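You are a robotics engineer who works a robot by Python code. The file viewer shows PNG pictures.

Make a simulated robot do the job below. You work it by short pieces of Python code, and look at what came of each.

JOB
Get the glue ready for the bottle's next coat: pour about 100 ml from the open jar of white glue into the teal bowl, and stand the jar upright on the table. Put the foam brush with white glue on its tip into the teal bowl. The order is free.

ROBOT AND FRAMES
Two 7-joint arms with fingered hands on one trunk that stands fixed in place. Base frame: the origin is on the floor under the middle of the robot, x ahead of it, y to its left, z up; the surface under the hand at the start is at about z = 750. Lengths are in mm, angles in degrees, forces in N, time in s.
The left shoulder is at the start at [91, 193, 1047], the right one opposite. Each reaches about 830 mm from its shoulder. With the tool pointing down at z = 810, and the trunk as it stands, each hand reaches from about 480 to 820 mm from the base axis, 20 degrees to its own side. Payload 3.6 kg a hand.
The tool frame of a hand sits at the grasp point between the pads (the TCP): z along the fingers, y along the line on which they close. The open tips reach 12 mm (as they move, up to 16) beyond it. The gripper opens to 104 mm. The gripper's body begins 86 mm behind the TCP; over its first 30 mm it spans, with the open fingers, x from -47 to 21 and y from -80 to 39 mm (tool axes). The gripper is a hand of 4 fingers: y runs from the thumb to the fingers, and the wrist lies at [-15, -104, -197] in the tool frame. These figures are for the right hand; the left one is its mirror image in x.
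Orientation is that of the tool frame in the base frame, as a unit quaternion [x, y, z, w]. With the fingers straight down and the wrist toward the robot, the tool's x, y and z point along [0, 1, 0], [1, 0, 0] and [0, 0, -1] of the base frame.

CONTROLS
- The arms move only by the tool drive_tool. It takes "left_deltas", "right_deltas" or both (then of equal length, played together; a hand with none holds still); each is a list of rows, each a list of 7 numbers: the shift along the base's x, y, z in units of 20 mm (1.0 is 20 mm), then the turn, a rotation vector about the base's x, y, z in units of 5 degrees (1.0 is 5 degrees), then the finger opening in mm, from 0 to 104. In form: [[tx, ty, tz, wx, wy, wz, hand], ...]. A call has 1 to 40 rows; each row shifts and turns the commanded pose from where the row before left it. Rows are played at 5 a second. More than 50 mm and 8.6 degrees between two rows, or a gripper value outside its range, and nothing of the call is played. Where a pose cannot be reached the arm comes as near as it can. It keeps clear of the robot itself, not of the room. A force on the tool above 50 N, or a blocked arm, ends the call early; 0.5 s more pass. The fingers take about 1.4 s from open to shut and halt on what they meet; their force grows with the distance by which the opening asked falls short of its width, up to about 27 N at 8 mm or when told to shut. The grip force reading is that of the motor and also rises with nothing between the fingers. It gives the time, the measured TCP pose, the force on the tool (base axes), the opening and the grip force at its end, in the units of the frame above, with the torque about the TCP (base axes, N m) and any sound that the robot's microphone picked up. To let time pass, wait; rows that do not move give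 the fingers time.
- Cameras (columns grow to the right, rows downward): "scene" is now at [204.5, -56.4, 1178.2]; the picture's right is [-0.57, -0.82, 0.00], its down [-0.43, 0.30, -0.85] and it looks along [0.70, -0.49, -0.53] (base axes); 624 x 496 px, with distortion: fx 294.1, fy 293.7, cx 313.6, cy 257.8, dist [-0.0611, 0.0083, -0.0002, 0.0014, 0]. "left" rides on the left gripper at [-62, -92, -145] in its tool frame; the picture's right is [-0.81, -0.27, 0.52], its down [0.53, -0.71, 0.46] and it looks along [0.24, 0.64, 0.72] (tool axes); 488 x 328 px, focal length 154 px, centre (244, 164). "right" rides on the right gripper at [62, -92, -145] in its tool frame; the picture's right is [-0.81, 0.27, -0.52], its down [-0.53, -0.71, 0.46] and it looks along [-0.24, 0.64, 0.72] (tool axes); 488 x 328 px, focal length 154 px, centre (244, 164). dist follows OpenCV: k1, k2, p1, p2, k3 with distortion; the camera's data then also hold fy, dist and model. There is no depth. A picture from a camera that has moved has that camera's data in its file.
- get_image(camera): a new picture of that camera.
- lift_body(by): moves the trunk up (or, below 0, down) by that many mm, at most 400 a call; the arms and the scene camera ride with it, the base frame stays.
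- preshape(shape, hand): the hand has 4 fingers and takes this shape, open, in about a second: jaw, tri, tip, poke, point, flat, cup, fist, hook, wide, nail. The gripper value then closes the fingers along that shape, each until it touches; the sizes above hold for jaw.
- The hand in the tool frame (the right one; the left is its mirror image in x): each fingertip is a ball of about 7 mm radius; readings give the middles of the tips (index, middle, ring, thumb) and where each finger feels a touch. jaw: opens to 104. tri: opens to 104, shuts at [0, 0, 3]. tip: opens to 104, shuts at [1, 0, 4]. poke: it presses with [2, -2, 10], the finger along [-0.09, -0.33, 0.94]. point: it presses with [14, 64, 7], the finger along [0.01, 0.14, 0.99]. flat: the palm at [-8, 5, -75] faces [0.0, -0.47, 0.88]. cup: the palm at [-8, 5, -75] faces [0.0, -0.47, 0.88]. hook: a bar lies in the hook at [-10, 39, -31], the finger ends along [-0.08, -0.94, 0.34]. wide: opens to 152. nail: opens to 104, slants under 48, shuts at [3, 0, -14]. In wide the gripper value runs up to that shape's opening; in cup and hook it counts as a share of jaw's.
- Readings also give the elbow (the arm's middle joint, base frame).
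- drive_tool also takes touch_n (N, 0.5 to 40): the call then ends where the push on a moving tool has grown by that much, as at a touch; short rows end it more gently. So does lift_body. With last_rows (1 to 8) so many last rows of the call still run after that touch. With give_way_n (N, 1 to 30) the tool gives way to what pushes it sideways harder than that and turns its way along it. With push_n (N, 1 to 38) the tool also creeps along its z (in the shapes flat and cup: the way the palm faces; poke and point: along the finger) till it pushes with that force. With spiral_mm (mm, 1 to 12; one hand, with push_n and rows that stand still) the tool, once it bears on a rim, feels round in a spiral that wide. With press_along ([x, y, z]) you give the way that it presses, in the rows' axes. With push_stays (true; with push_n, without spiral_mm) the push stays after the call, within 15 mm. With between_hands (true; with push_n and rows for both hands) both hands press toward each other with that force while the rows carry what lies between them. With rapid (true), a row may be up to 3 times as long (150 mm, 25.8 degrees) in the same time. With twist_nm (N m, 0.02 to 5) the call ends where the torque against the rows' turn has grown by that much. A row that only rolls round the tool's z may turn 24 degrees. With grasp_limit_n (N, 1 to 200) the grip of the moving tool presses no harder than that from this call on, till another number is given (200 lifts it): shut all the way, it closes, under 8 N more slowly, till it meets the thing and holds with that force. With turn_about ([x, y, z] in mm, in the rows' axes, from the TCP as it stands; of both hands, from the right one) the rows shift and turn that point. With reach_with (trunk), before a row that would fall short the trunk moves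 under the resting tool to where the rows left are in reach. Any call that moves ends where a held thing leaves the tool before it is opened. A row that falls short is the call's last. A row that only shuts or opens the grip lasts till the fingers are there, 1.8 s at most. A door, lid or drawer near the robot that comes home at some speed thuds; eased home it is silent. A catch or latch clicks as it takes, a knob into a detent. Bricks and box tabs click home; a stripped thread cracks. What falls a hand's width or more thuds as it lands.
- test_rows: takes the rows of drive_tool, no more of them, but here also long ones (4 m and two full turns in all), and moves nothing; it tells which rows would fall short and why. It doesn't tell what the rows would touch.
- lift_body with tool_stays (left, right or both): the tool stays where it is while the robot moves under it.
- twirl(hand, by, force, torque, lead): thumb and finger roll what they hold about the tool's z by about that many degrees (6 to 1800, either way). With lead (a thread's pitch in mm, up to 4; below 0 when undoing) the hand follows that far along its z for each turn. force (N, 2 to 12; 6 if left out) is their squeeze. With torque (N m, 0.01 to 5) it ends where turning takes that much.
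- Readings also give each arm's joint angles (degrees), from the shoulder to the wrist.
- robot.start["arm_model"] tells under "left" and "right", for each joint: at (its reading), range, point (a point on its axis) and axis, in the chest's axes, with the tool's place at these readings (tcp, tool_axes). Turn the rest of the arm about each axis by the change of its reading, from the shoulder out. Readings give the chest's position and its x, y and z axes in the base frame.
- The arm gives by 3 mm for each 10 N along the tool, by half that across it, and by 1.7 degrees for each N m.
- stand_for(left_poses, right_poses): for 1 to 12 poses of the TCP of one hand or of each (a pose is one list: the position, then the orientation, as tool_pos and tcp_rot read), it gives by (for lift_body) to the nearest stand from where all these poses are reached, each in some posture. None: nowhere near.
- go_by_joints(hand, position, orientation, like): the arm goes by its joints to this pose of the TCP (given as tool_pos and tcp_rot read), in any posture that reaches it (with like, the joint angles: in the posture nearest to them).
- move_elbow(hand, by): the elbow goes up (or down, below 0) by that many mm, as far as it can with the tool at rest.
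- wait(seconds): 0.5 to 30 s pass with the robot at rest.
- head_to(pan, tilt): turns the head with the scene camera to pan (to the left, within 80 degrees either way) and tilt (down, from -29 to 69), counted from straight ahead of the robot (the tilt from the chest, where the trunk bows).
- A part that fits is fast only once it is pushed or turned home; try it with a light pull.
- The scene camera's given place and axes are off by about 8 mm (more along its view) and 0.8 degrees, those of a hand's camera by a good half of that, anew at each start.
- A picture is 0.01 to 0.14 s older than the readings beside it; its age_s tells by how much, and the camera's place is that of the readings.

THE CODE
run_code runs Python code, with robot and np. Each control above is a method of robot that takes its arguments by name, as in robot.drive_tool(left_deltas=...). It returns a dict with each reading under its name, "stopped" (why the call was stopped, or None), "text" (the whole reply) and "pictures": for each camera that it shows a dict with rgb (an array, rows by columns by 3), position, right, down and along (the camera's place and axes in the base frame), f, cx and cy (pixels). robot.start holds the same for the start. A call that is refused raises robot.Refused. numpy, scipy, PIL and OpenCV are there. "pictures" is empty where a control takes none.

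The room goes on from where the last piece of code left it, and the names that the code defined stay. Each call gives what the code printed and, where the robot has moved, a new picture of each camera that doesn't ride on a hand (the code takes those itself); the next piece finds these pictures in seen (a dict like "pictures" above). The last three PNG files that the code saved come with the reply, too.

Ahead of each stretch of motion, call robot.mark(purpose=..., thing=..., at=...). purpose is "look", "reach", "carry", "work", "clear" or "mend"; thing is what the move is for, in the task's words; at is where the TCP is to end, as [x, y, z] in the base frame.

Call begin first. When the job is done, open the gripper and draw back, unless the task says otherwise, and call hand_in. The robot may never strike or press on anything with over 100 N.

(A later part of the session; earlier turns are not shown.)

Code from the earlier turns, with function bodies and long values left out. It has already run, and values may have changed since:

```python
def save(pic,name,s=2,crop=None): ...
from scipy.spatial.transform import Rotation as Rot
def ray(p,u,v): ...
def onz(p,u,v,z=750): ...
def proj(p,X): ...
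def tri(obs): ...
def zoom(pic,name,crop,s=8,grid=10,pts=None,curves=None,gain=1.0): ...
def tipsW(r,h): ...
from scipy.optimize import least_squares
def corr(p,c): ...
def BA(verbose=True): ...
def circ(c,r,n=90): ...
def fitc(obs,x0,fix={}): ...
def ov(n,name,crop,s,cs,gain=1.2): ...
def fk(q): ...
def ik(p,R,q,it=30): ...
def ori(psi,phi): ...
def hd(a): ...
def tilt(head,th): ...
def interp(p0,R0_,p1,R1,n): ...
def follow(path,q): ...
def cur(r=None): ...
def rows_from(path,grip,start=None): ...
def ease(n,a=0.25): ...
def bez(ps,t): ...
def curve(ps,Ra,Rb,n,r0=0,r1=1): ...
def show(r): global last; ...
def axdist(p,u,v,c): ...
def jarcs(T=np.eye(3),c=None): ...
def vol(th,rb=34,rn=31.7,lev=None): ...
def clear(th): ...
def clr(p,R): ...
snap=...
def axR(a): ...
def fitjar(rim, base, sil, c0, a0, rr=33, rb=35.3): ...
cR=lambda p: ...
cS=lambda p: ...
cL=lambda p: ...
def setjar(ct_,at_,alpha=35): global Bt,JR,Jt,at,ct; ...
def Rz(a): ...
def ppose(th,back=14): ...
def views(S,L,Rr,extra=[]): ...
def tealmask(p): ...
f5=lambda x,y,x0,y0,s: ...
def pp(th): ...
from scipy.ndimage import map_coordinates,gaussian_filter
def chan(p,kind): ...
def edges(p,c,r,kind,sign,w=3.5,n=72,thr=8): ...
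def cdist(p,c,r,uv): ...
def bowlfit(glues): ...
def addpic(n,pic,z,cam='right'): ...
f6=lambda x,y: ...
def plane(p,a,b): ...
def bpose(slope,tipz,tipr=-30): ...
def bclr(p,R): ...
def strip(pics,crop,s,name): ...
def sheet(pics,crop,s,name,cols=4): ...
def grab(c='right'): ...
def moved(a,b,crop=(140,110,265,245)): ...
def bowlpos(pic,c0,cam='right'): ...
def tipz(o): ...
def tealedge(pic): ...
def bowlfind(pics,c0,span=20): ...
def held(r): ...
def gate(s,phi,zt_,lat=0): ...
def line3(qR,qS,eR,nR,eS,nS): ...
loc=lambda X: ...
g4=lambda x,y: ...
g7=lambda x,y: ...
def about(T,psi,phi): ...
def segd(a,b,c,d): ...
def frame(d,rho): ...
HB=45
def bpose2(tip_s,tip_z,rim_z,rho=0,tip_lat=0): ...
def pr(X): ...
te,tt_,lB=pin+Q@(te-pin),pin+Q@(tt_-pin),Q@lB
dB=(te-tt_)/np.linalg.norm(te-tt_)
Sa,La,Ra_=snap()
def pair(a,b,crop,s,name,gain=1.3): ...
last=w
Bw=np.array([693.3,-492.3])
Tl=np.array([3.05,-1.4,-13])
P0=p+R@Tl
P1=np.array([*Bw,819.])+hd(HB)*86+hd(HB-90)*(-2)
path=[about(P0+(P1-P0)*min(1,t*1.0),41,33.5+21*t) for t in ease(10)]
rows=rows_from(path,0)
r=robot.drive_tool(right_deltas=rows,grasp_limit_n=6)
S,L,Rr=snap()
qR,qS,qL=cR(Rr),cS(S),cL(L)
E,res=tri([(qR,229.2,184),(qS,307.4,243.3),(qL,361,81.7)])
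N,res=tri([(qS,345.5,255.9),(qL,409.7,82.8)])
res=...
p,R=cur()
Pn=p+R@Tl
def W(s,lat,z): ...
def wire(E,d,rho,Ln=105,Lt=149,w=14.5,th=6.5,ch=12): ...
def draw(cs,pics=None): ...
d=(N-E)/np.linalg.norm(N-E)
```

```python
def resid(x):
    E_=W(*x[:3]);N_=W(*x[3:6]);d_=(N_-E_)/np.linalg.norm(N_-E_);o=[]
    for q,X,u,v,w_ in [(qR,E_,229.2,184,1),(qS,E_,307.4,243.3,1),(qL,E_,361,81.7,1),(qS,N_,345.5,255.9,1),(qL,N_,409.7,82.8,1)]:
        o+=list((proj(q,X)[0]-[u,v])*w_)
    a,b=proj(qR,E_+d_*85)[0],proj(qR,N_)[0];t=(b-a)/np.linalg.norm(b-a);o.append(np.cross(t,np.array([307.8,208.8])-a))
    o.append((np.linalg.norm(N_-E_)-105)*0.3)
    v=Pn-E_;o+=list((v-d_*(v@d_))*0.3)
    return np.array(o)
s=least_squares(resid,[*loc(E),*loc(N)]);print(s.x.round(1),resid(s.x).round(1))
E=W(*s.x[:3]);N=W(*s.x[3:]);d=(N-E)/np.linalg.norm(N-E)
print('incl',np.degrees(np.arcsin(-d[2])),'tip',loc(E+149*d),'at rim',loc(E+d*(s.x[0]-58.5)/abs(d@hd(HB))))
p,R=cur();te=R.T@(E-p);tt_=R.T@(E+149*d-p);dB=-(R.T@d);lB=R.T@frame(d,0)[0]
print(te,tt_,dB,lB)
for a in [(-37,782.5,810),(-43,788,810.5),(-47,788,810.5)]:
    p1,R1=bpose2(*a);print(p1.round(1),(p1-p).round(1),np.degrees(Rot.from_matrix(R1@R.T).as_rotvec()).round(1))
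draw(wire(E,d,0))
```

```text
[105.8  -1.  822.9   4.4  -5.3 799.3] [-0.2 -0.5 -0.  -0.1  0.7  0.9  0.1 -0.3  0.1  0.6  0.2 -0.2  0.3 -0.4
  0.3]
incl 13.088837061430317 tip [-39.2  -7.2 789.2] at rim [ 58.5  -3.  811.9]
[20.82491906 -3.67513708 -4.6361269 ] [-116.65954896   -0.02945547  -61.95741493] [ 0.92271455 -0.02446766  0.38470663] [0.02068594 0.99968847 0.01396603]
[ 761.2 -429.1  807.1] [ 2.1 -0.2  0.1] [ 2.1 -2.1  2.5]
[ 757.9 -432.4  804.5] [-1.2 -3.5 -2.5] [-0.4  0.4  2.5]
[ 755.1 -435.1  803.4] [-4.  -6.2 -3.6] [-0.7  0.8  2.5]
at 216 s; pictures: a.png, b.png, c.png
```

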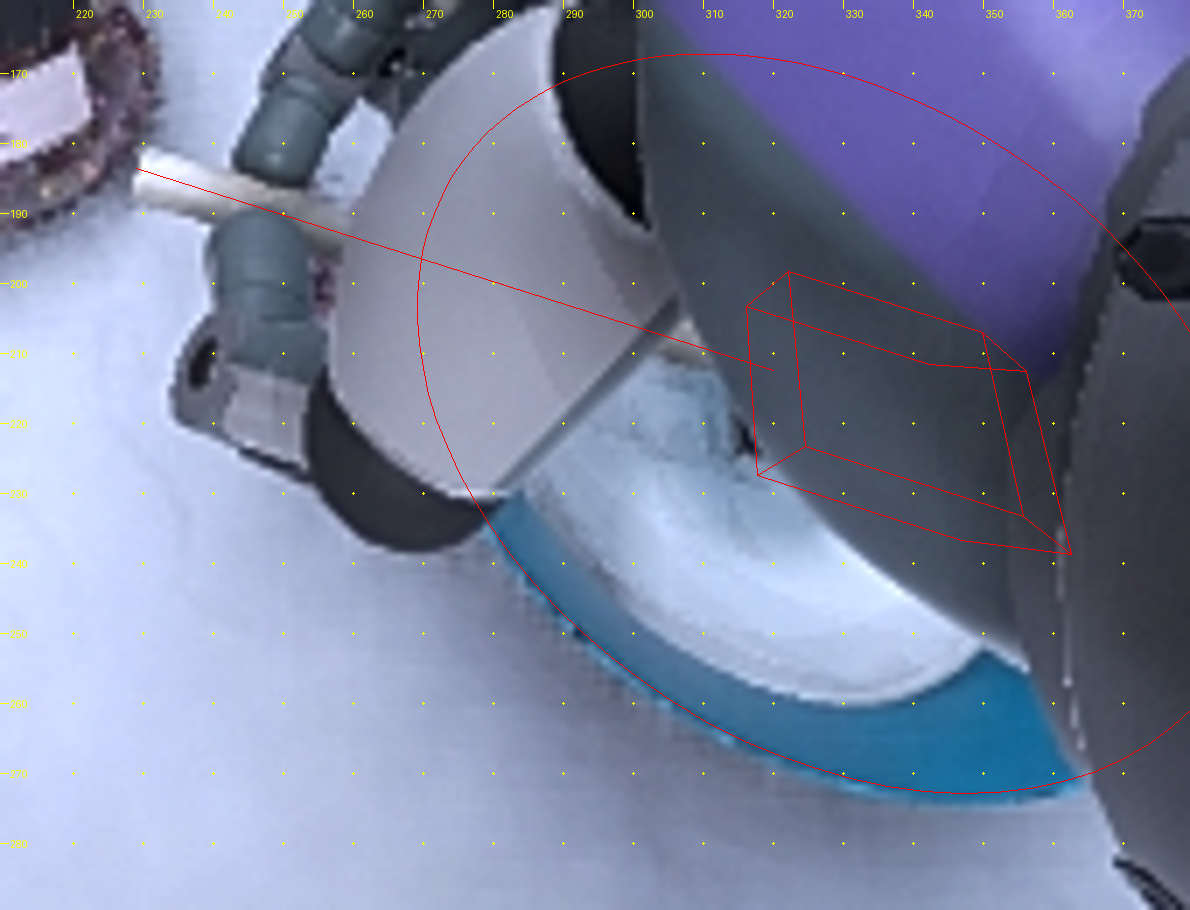

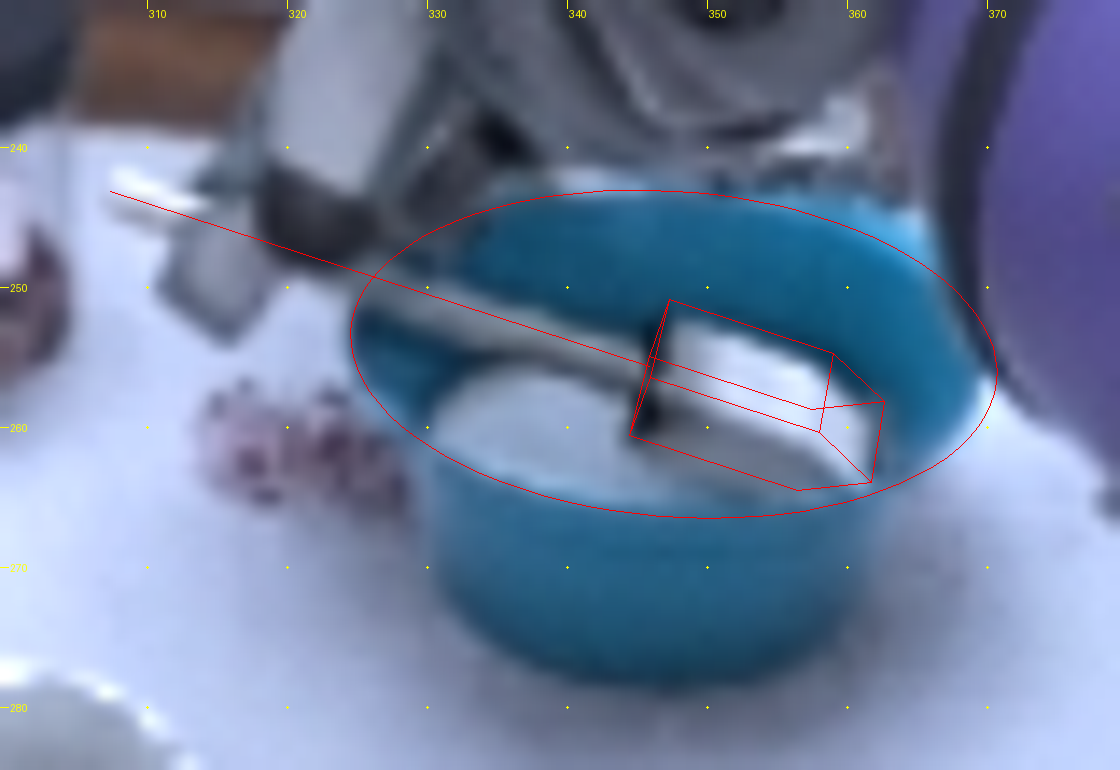

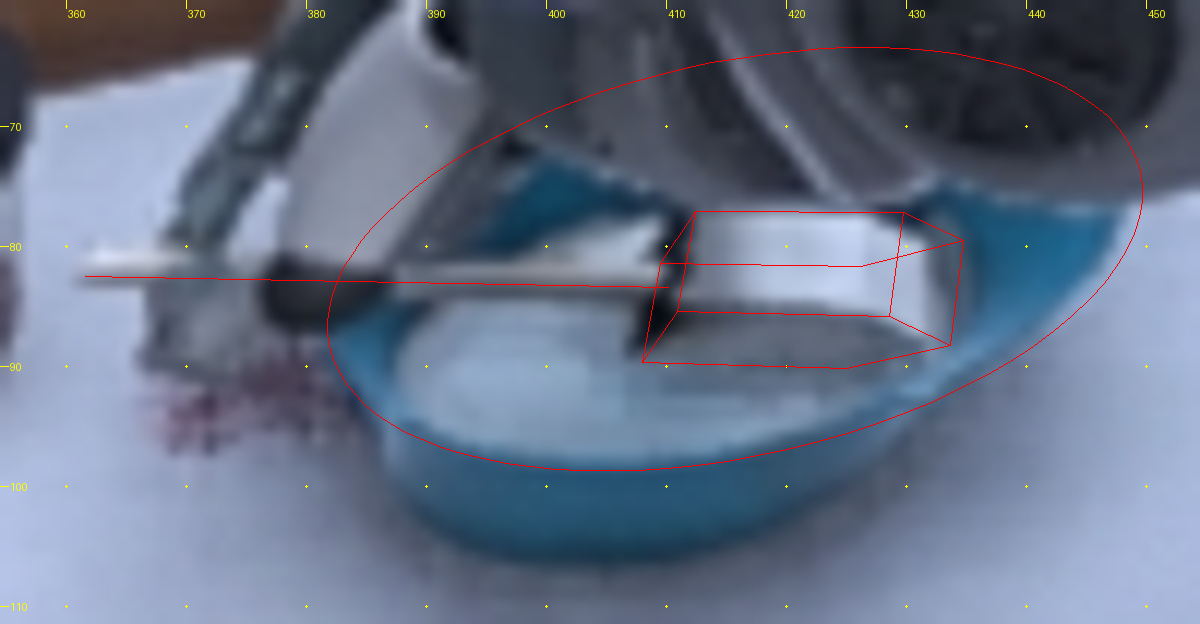

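```python
from scipy.ndimage import shift as ndshift
def setmodel(E,N,rho=0):
    global te,tt_,dB,lB
    d=(N-E)/np.linalg.norm(N-E);p,R=cur();te=R.T@(E-p);tt_=R.T@(E+149*d-p);dB=-(R.T@d);lB=R.T@frame(d,rho)[0]
setmodel(W(106,-0.6,823),W(4.5,-2.5,797.3))
def avg(cam,n=4):
    ps=[robot.get_image(camera=cam)['pictures'][cam] for _ in range(n)]
    o=dict(ps[-1]);o['rgb']=np.mean([np.asarray(x['rgb'],float) for x in ps],0);return o
def reg(a,b,crop):
    x0,y0,x1,y1=crop;m=6
    f=lambda P:gaussian_filter(np.asarray(P['rgb'],float)[y0-m:y1+m,x0-m:x1+m,0],0.8)
    A,B=f(a),f(b)
    s=least_squares(lambda x:(ndshift(A,[x[1],x[0]],order=3,mode='nearest')*x[2]+x[3]-B)[m:-m,m:-m].ravel(),[0.01,0.01,1,0],diff_step=None,x_scale=[1,1,.1,10])
    return s.x[:2].round(2)
S0,L0=avg('scene'),avg('left')
def rep():
    global Sa,La
    Sa,La=avg('scene'),avg('left')
    print('bowl px S',reg(S0,Sa,(327,268,365,281)),'L',reg(L0,La,(383,99,428,109)),'| ref S',reg(S0,Sa,(280,276,315,300)),
          '| neck S',reg(S0,Sa,(341,250,351,263)),'L',reg(L0,La,(404,79,415,91)))
    p,R=cur();print('model tip',loc(p+R@tt_),'pinch',loc(p+R@Tl),'w',last['right_grip_width'])
def goto(a,n,grip=0,**k):
    p,R=cur();p1,R1=bpose2(*a)
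    robot.mark(purpose='mend',thing='foam brush with white glue on its tip',at=[float(x) for x in p1])
    r=robot.drive_tool(right_deltas=rows_from(curve([p,p1],R,R1,n),grip),**k);show(r);return r
def mwire():
    p,R=cur();return wire(p+R@te,-(R@dB),0)
rep()
r=goto((-43,789,811,0,-1),5)
rep();Rr=grab('right');draw(mwire(),(Sa,La,Rr))
```

```text
bowl px S [-0.   -0.01] L [0.02 0.  ] | ref S [0. 0.] | neck S [-0.    0.01] L [-0. -0.]
model tip [-38.4  -3.3 786.4] pinch [ 86.3  -0.  819.3] w 5.3
rows 5 max mm 1.1 deg 0.5
{'stopped': None, 'time': 217.1, 'right_tool_pos': [755.8, -431.7, 804.7], 'right_tcp_rot': [0.895, 0.339, 0.272, -0.103], 'right_wrist_force': [0.3, 0.4, 0.4], 'right_ft_torque': [0.0, 0.02, -0.01], 'right_grip_width': 5.3, 'right_finger_force': 5.6, 'right_shape': 'nail', 'right_fingertips': [[3.6, 8.0, -14.7], [-9.3, -2.4, -59.2], [-24.8, -4.3, -66.2], [2.3, -11.6, -16.6]], 'right_touch': [[4.2, 2.7, -12.0], None, None, [3.2, -4.9, -13.5]], 'right_joint angles': [97.2, 44.8, -46.7, 51.1, 50.8, -46.4, 61.4], 'right_elbow': [307.3, -395.9, 951.8], 'chest position': [72.9, 0.5, 1058.7]}
["right joints allow a turn about the tool's z of: [40.0, -20.0]"]
bowl px S [ 0.67 -0.02] L [ 1.14 -0.09] | ref S [0.01 0.06] | neck S [1.31 0.26] L [1.85 0.05]
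model tip [-43.4  -2.8 788.5] pinch [ 82.4  -0.3 817.2] w 5.3
at 217 s; pictures: scene, a.png, b.png, c.png
```

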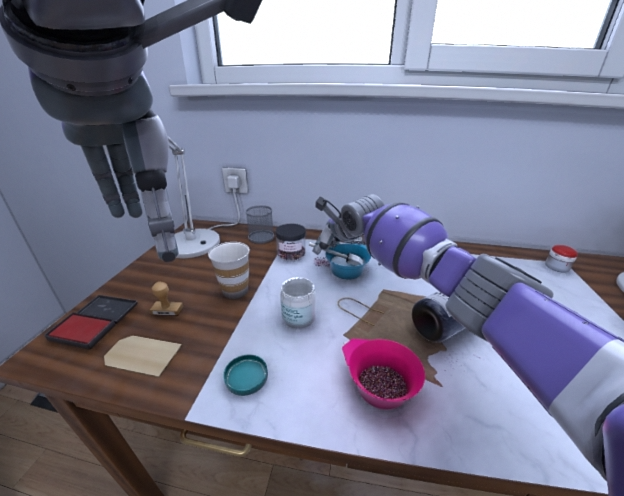

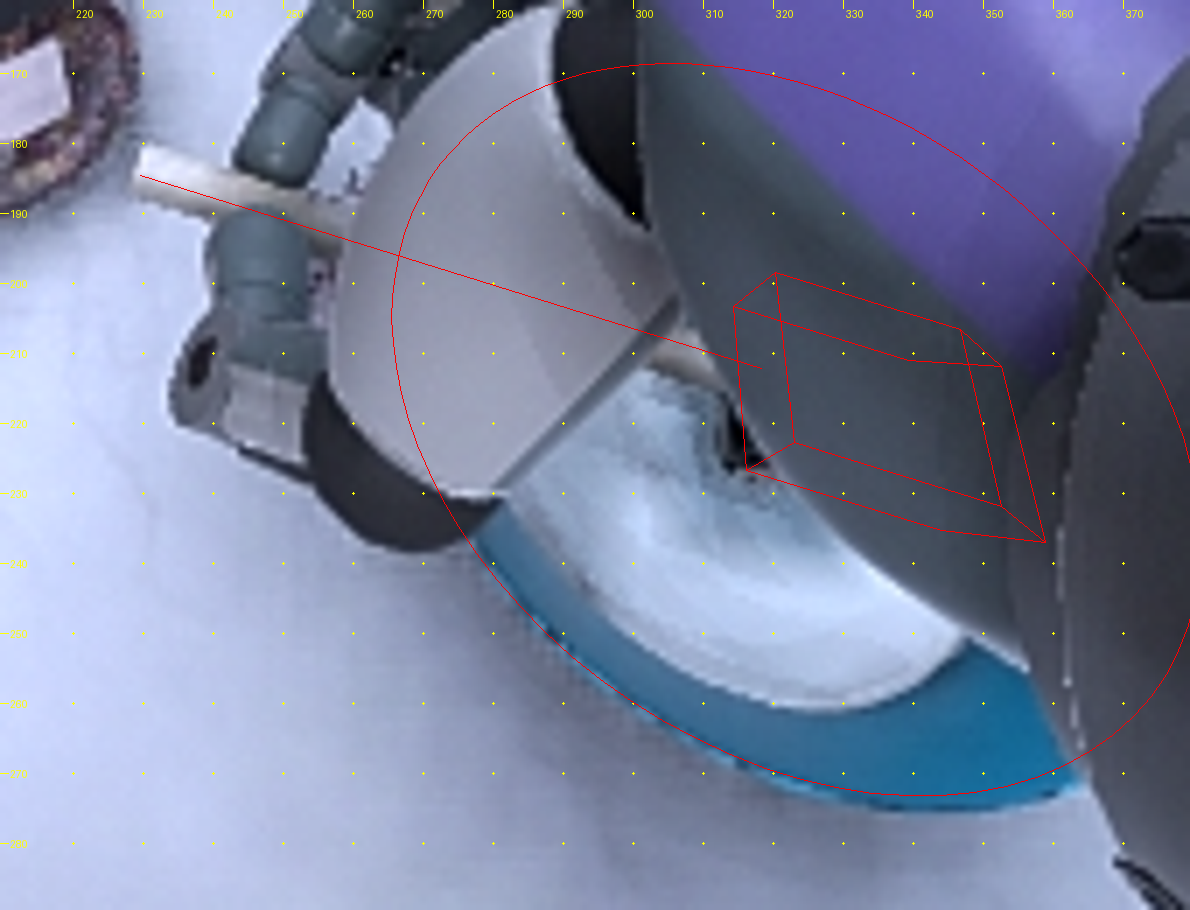

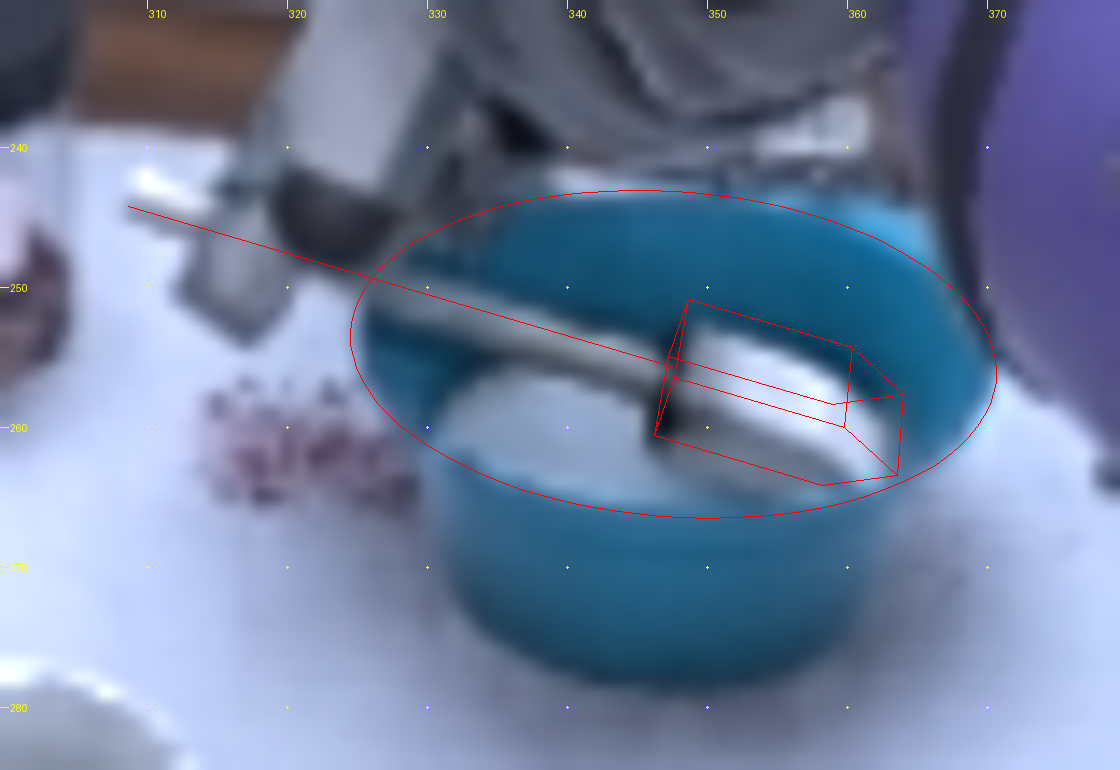

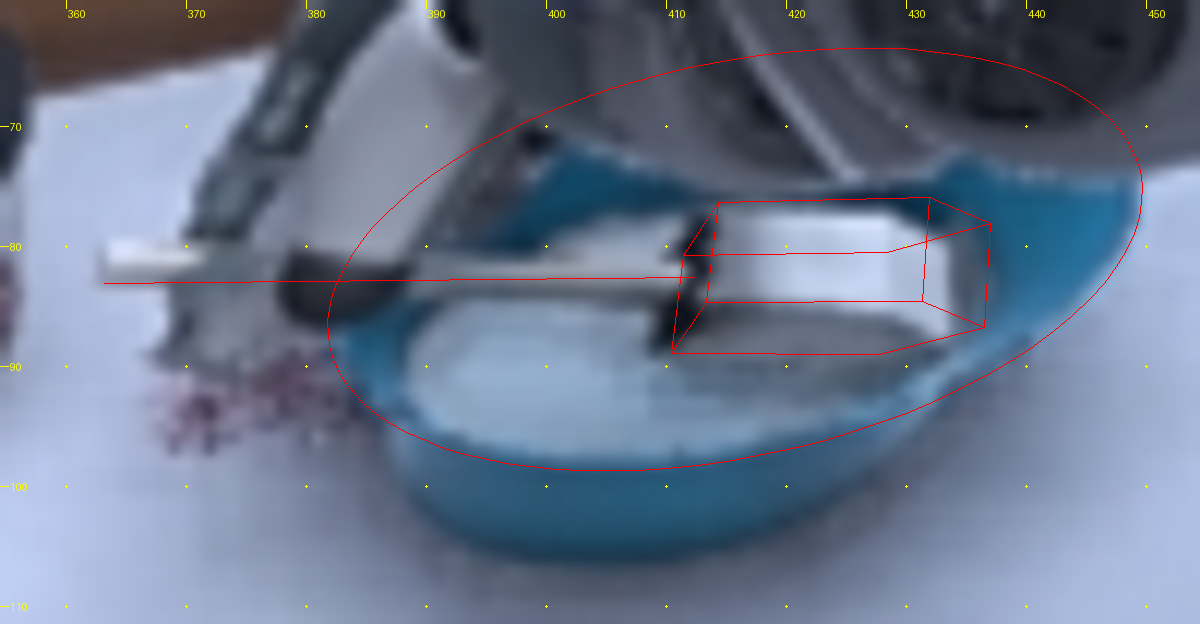

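```python
qS0,qL0,qS,qL=cS(S0),cL(L0),cS(Sa),cL(La)
def dX(X,dS,dL,free=(0,1,2),fix=(0,0,0)):
    def f(x):
        v=np.array(fix,float);v[list(free)]=x;Y=X+hd(HB)*v[0]+hd(HB-90)*v[1]+[0,0,v[2]]
        return np.r_[proj(qS,Y)[0]-proj(qS,X)[0]-dS,proj(qL,Y)[0]-proj(qL,X)[0]-dL]
    s=least_squares(f,np.zeros(len(free)));return s.x.round(2),s.fun.round(2)
print('bowl',dX(W(0,-40,765),[0.66,-0.08],[1.14,-0.09],(0,1)))
print('neck',dX(W(4.5,-2.5,797.3),[1.30,0.20],[1.85,0.05]),dX(W(4.5,-2.5,797.3),[1.30,0.20],[1.85,0.05],(0,2),(0,-1,0)))
print('foam px',reg(S0,Sa,(350,251,363,263)),reg(L0,La,(420,77,436,90)))
print('end px',reg(S0,Sa,(305,240,313,248)),reg(L0,La,(358,78,369,86)))
print(bowlpos(Rr,Bw))
zoom(qS0,'a.png',(318,236,376,284),18,gain=1.3);zoom(qS,'b.png',(318,236,376,284),18,gain=1.3)
zoom(qL,'c.png',(378,66,454,112),15,gain=1.3)
```

```text
bowl (array([-1.93,  0.27]), array([ 0.11,  0.1 , -0.09, -0.07]))
neck (array([-3.33, -1.98,  0.86]), array([-0.06,  0.03,  0.03, -0.02])) (array([-3.36,  0.15]), array([-0.03,  0.07,  0.01, -0.08]))
foam px [1.13 0.41] [1.72 0.11]
end px [ 0.44 -0.2 ] [ 1.28 -0.33]
(array([ 691.1, -492.5]), 21)
at 217 s; pictures: a.png, b.png, c.png
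```

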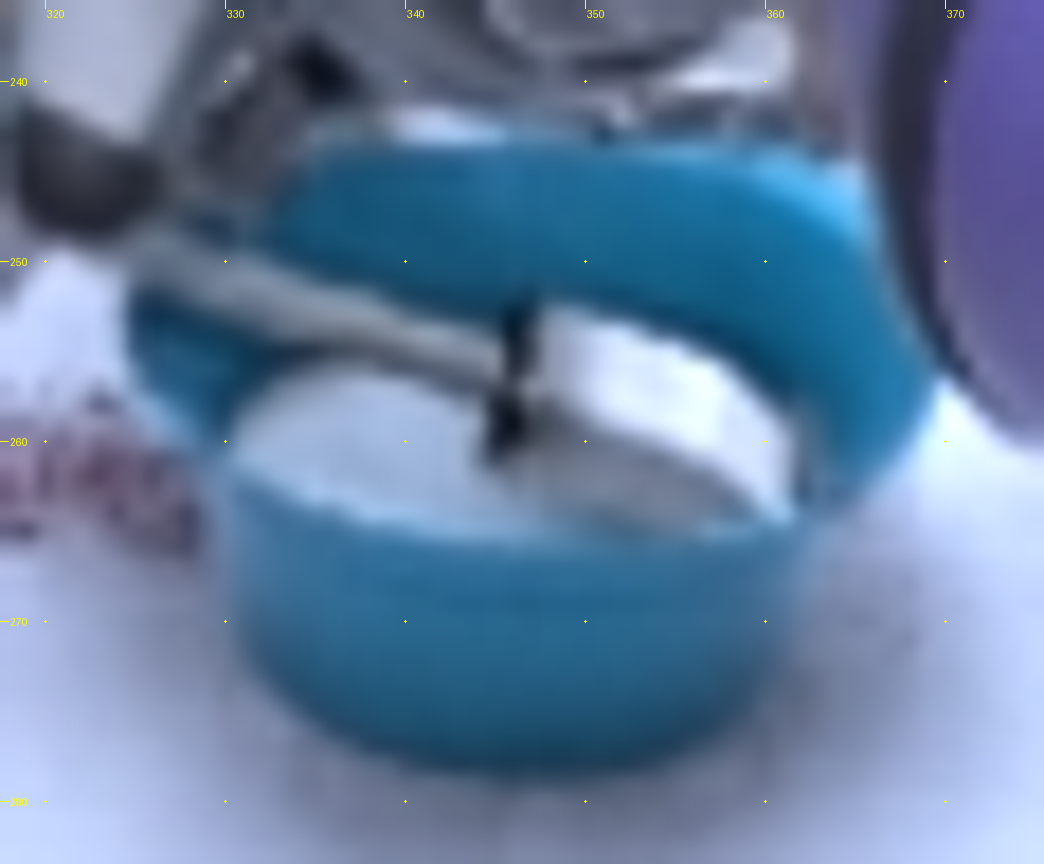

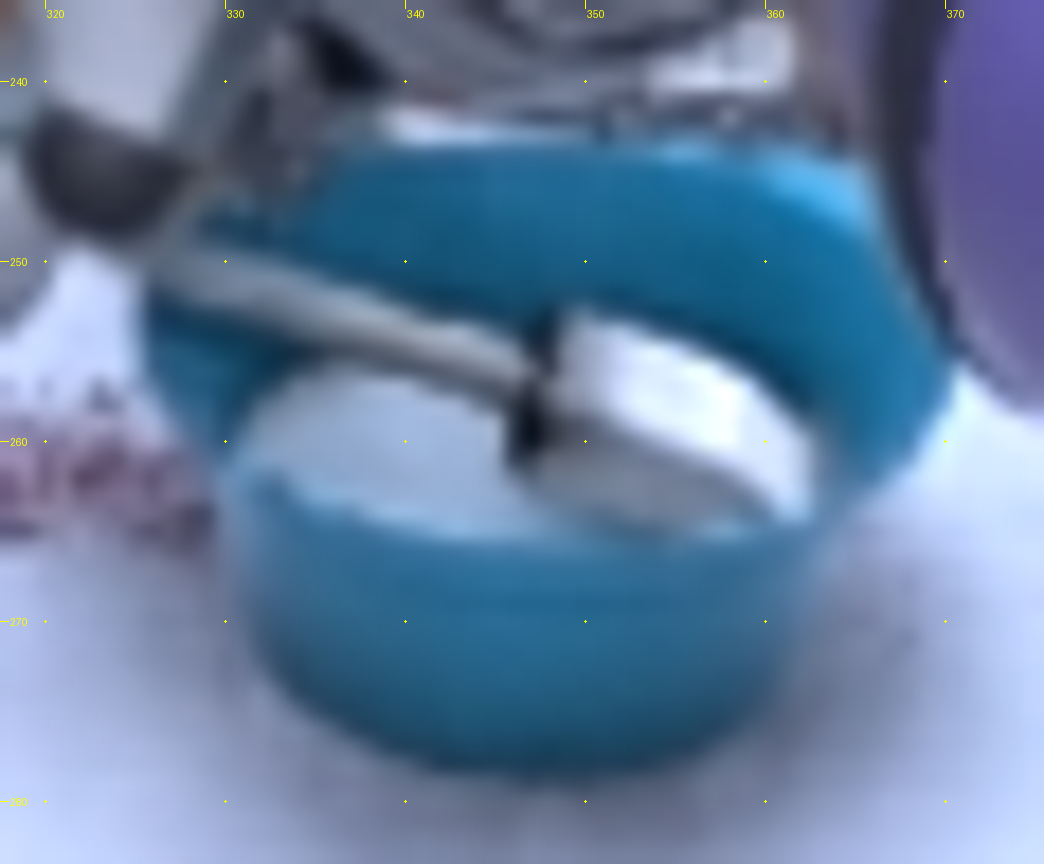

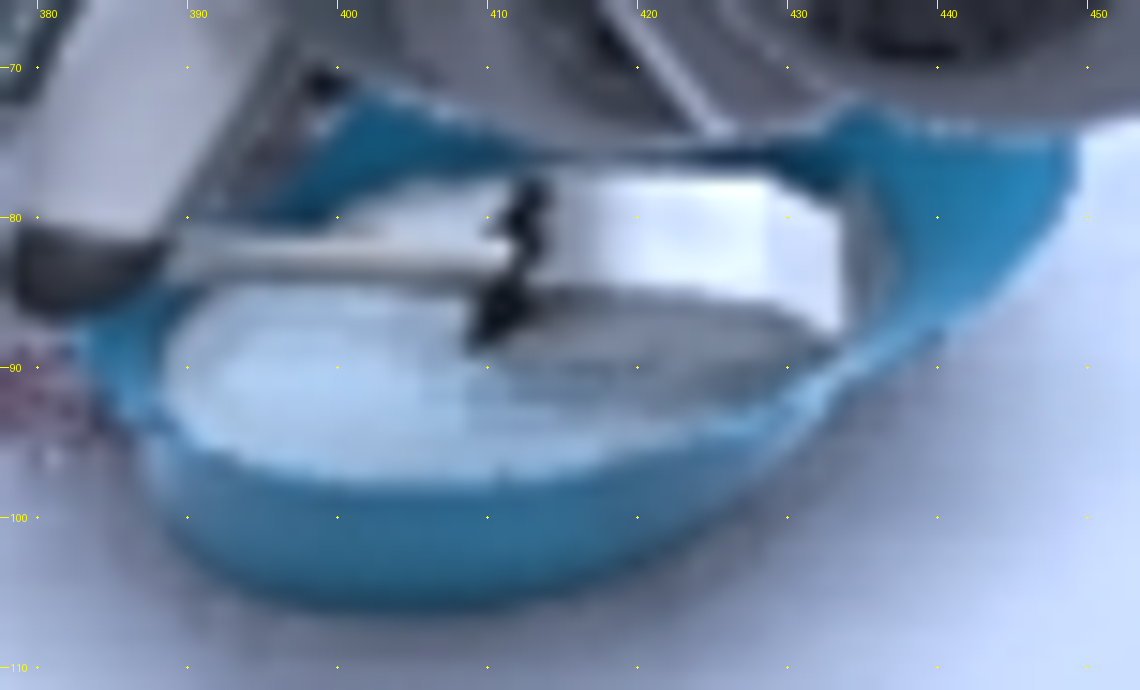

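```python
setmodel(W(102.7,-0.6,822),W(1.15,-3.8,797.7))
Bw=Bw+hd(HB)[:2]*(-1.93)+hd(HB-90)[:2]*0.27
S0,L0=Sa,La
p,R=cur();print('tip now',loc(p+R@tt_))
pa=p+hd(HB)*2.5;p1,R1=bpose2(-41,793.5,810.8,0,-1.5)
print((p1-p).round(1),np.degrees(Rot.from_matrix(R1@R.T).as_rotvec()).round(1))
path=curve([p,pa],R,R,2)+curve([pa,pa+(p1-pa)*[0,0,1],p1],R,R1,6)
robot.mark(purpose='mend',thing='foam brush with white glue on its tip',at=[float(x) for x in p1])
r=robot.drive_tool(right_deltas=rows_from(path,0));show(r)
rep();Rr=grab('right');draw(mwire(),(Sa,La,Rr))
```

```text
tip now [-40.2  -5.4 787.3]
[ 1.4 -1.2 -2. ] [-2.5  2.6  0.9]
rows 8 max mm 1.3 deg 0.8
{'stopped': None, 'time': 219.2, 'right_tool_pos': [756.9, -433.3, 804.5], 'right_tcp_rot': [0.899, 0.351, 0.243, -0.093], 'right_wrist_force': [0.4, 0.6, 0.2], 'right_ft_torque': [0.01, 0.04, 0.04], 'right_grip_width': 5.2, 'right_finger_force': 5.7, 'right_shape': 'nail', 'right_fingertips': [[3.6, 8.0, -14.7], [-9.3, -2.4, -59.2], [-24.8, -4.3, -66.2], [2.3, -11.6, -16.6]], 'right_touch': [[4.4, 2.9, -13.6], None, None, [2.6, -5.0, -14.0]], 'right_joint angles': [99.4, 43.2, -47.9, 48.2, 50.1, -48.4, 58.2], 'right_elbow': [318.7, -390.7, 961.1], 'chest position': [72.9, 0.3, 1058.7]}
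["right joints allow a turn about the tool's z of: [30.0, -20.0]"]
bowl px S [0.27 0.05] L [ 0.33 -0.03] | ref S [-0.03  0.02] | neck S [ 0.77 -1.53] L [ 1.29 -2.43]
model tip [-41.5  -1.  795.4] pinch [ 84.8   1.4 817.3] w 5.2
at 219 s; pictures: scene, a.png, b.png, c.png
```

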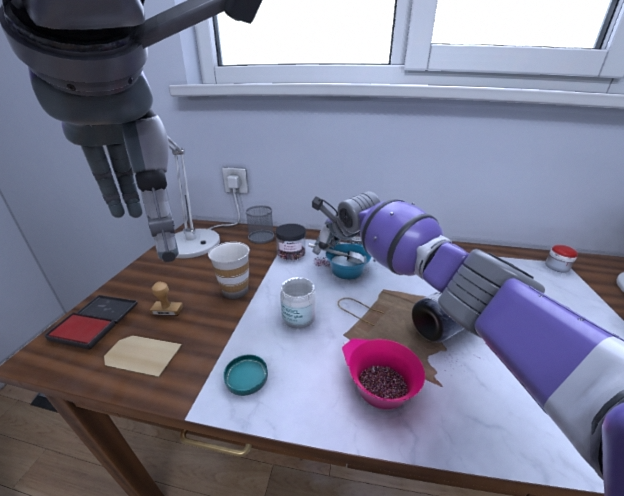

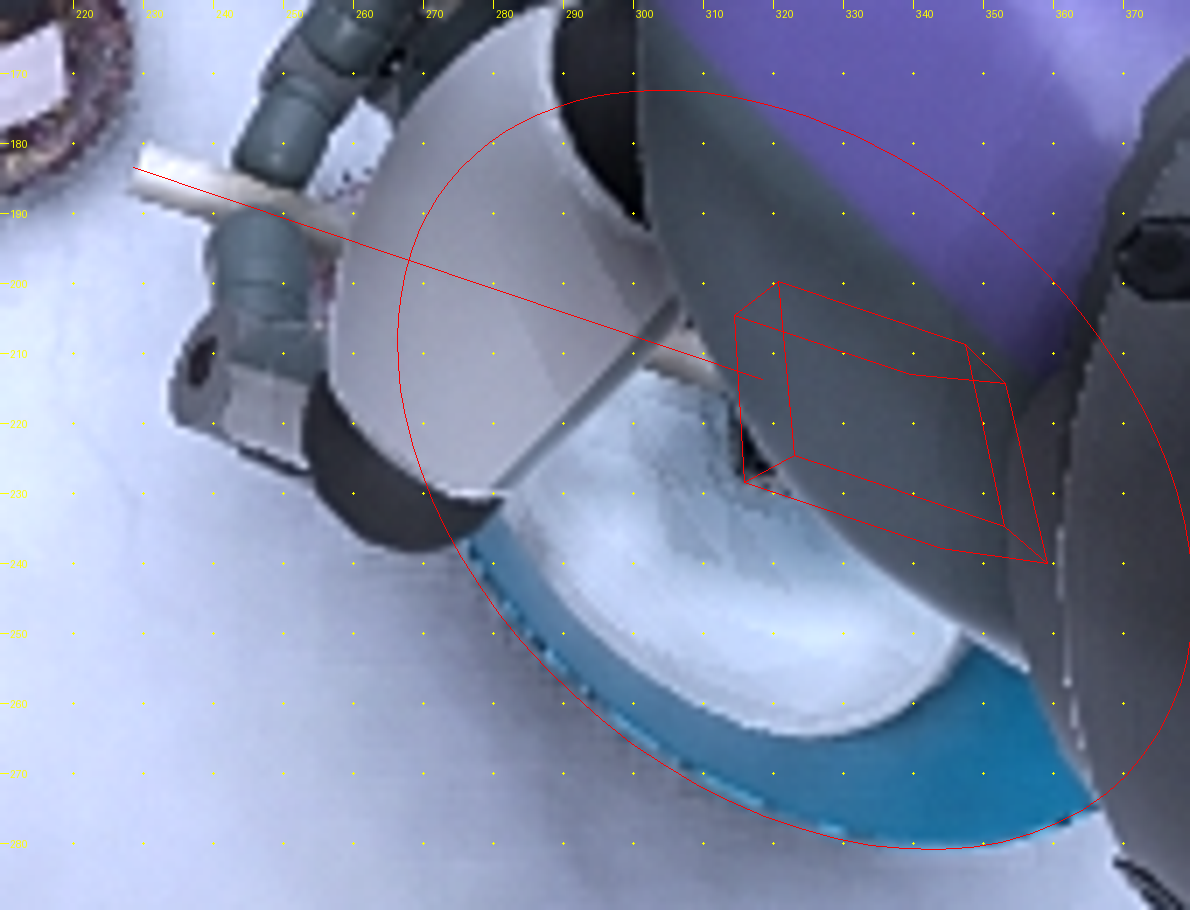

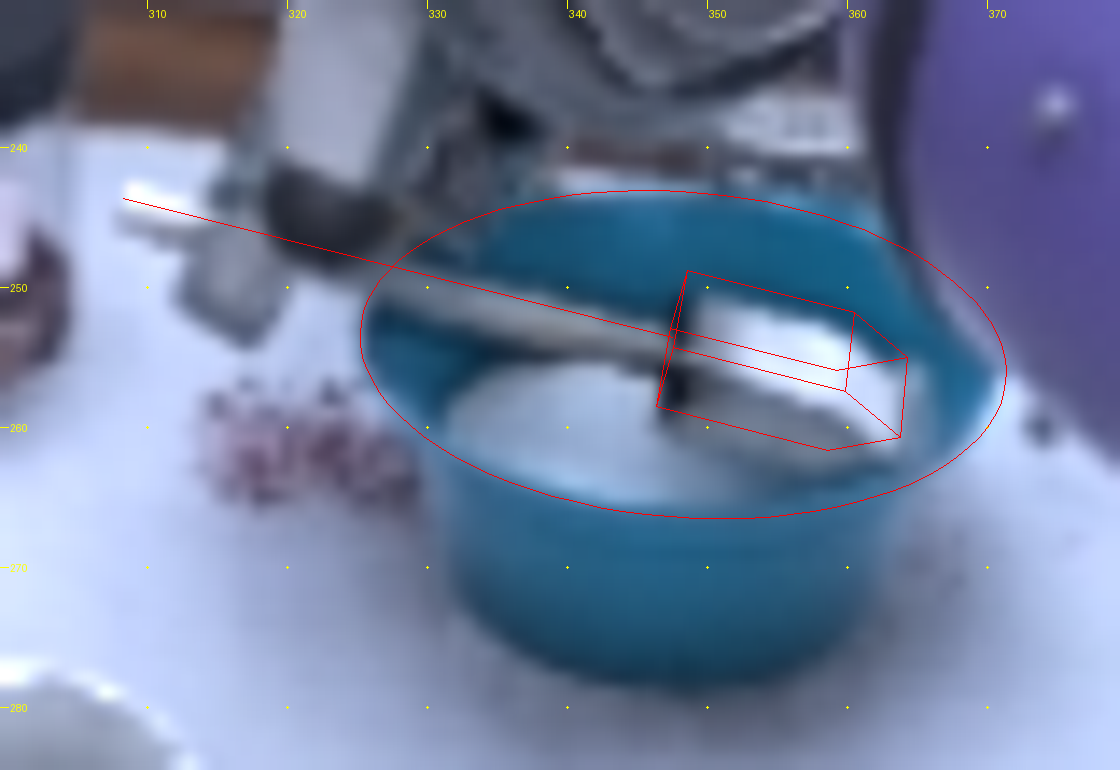

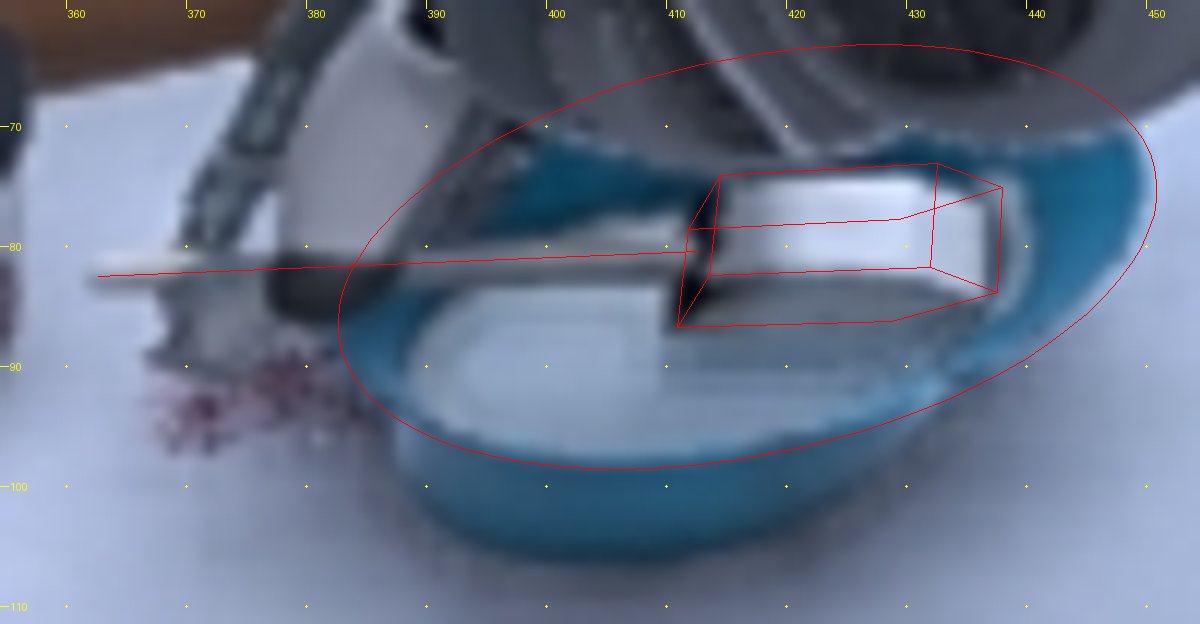

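```python
Sa,La,Ra=avg('scene',8),avg('left',8),avg('right',4)
qS,qL,qR=cS(Sa),cL(La),cR(Ra)
zoom(qS,'a.png',(304,234,376,282),16,gain=1.3)
zoom(qL,'b.png',(358,62,456,110),12,gain=1.3)
print('bowl',dX(W(0,-40,765),[0.30,0.03],[0.33,-0.03],(0,1)))
print('neck',dX(W(3,-4,797.7),[0.8,-1.55],[1.29,-2.43]),dX(W(3,-4,797.7),[0.8,-1.55],[1.29,-2.43],(0,2),(0,3,0)))
print(bowlpos(Ra,Bw),Bw,bowlpos(Sa,Bw,'scene'),bowlpos(La,Bw,'left'))
zoom(qR,'c.png',(0,0,488,328),2,grid=0,gain=1.2)
```

```text
bowl (array([-0.66, -0.  ]), array([-0.04, -0.  ,  0.03,  0.  ]))
neck (array([-1.7 ,  6.84,  1.02]), array([ 0.09, -0.04, -0.05,  0.04])) (array([-1.55,  3.75]), array([-0.01, -0.22,  0.06,  0.24]))
(array([ 691. , -496.2]), 23) [ 692.12620274 -493.85563492] (array([ 692. , -491.8]), 45) (array([ 694.5, -494. ]), 26)
at 219 s; pictures: a.png, b.png, c.png
```

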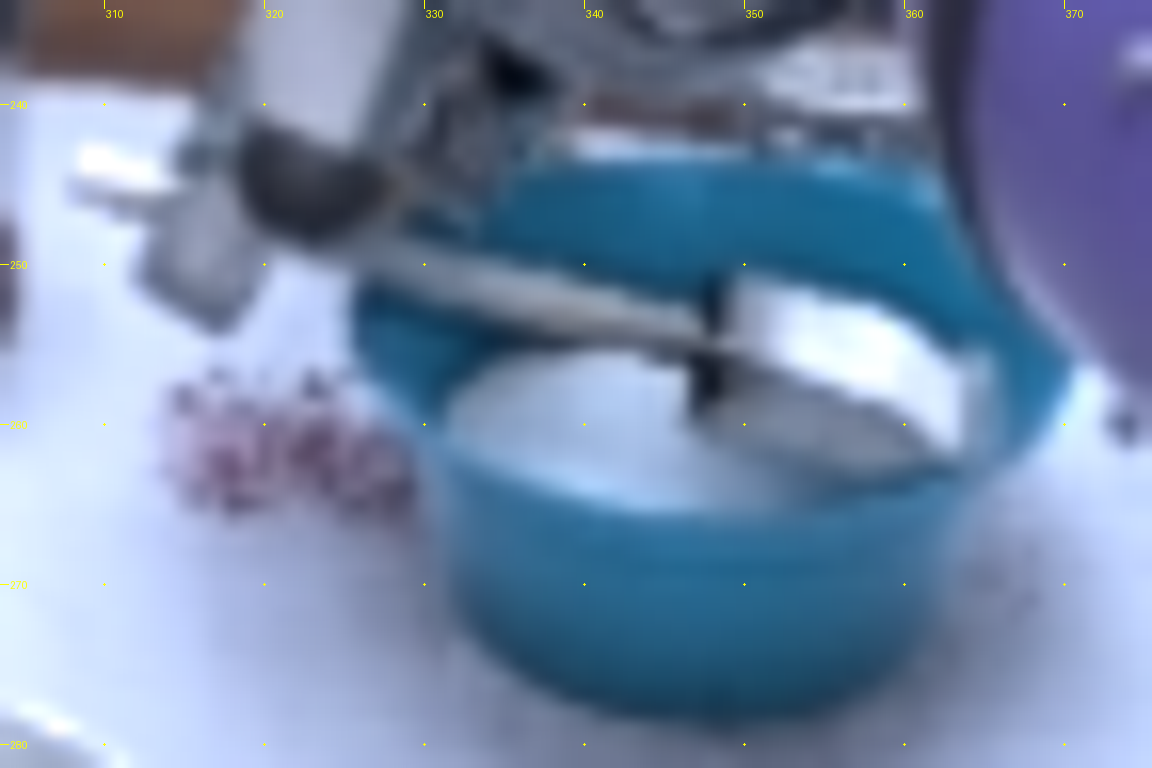

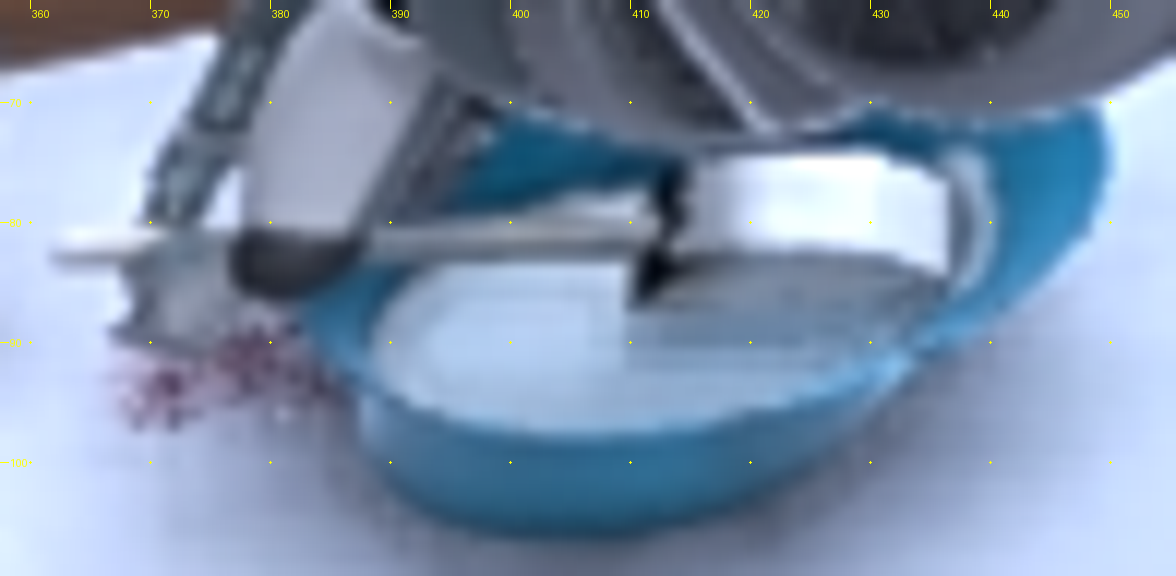

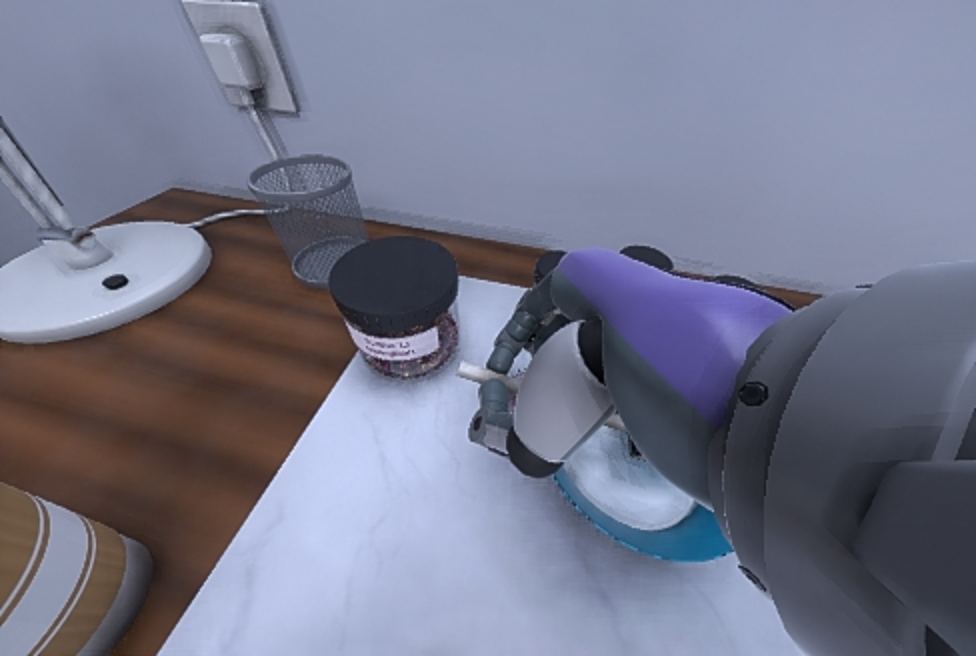

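```python
Bw=Bw+hd(HB)[:2]*(-0.66)
def onlat(q,u,v,lat):
    o,d=ray(q,u,v);n=hd(HB-90);t=((W(0,lat,0)-o)@n)/(d@n);return o+t*d
for nm,s_,l_ in [('tipmid',(363.6,259.5),(436.4,80.3)),('near',(363.6,261.8),(436.5,84.3)),('far',(363.6,257.3),(436.3,76.3)),('neck',(347.3,254.3),(411.5,81.5)),('end',(307.8,244.4),(361.7,82.4)),('blob',(366,259),(440.5,80))]:
    lat={'near':-14.5,'far':14.5}.get(nm,0)
    X,res=tri([(qS,*s_),(qL,*l_)])
    print(nm,'tri',loc(X),'S',loc(onlat(qS,*s_,lat)),'L',loc(onlat(qL,*l_,lat)))
print('rim far side', loc(onlat(qS,370.5,257,0)),loc(onlat(qL,450,75,0)),'rim handle side',loc(onlat(qS,325.3,252.5,0)),loc(onlat(qL,382.8,87,0)))
cs=[circ([*Bw,z],r_) for z,r_ in ((801.5,59.5),(772,43.5))]
zoom(qS,'a.png',(318,236,376,284),18,gain=1.3,curves=[proj(qS,c) for c in cs+[circ([*Bw,750],40),circ([*Bw,785],50)]])
zoom(qL,'b.png',(378,62,456,110),15,gain=1.3,curves=[proj(qL,c) for c in cs+[circ([*Bw,750],40),circ([*Bw,785],50)]])
```

```text
tipmid tri [-40.6   7.5 785.4] S [-40.1   0.  789.7] L [-39.3  -0.  792.5]
near tri [-40.6  -8.8 788.1] S [-40.4 -14.5 791.6] L [-39.4 -14.5 793.5]
far tri [-40.7  24.9 782. ] S [-39.9  14.5 787.7] L [-39.1  14.5 791.8]
neck tri [  3.5   0.5 799.8] S [  2.9   0.  800.5] L [  4.2  -0.  799.8]
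end tri [109.6  12.2 812.1] S [107.3  -0.  818.9] L [108.3  -0.  822.5]
blob tri [-46.   -0.1 791.9] S [-46.1  -0.  791.9] L [-45.9  -0.  791.7]
rim far side [-56.8  -0.  799.2] [-57.2   0.  802.6] rim handle side [ 60.5   0.  799.5] [ 59.5  -0.  794.9]
at 219 s; pictures: a.png, b.png
```

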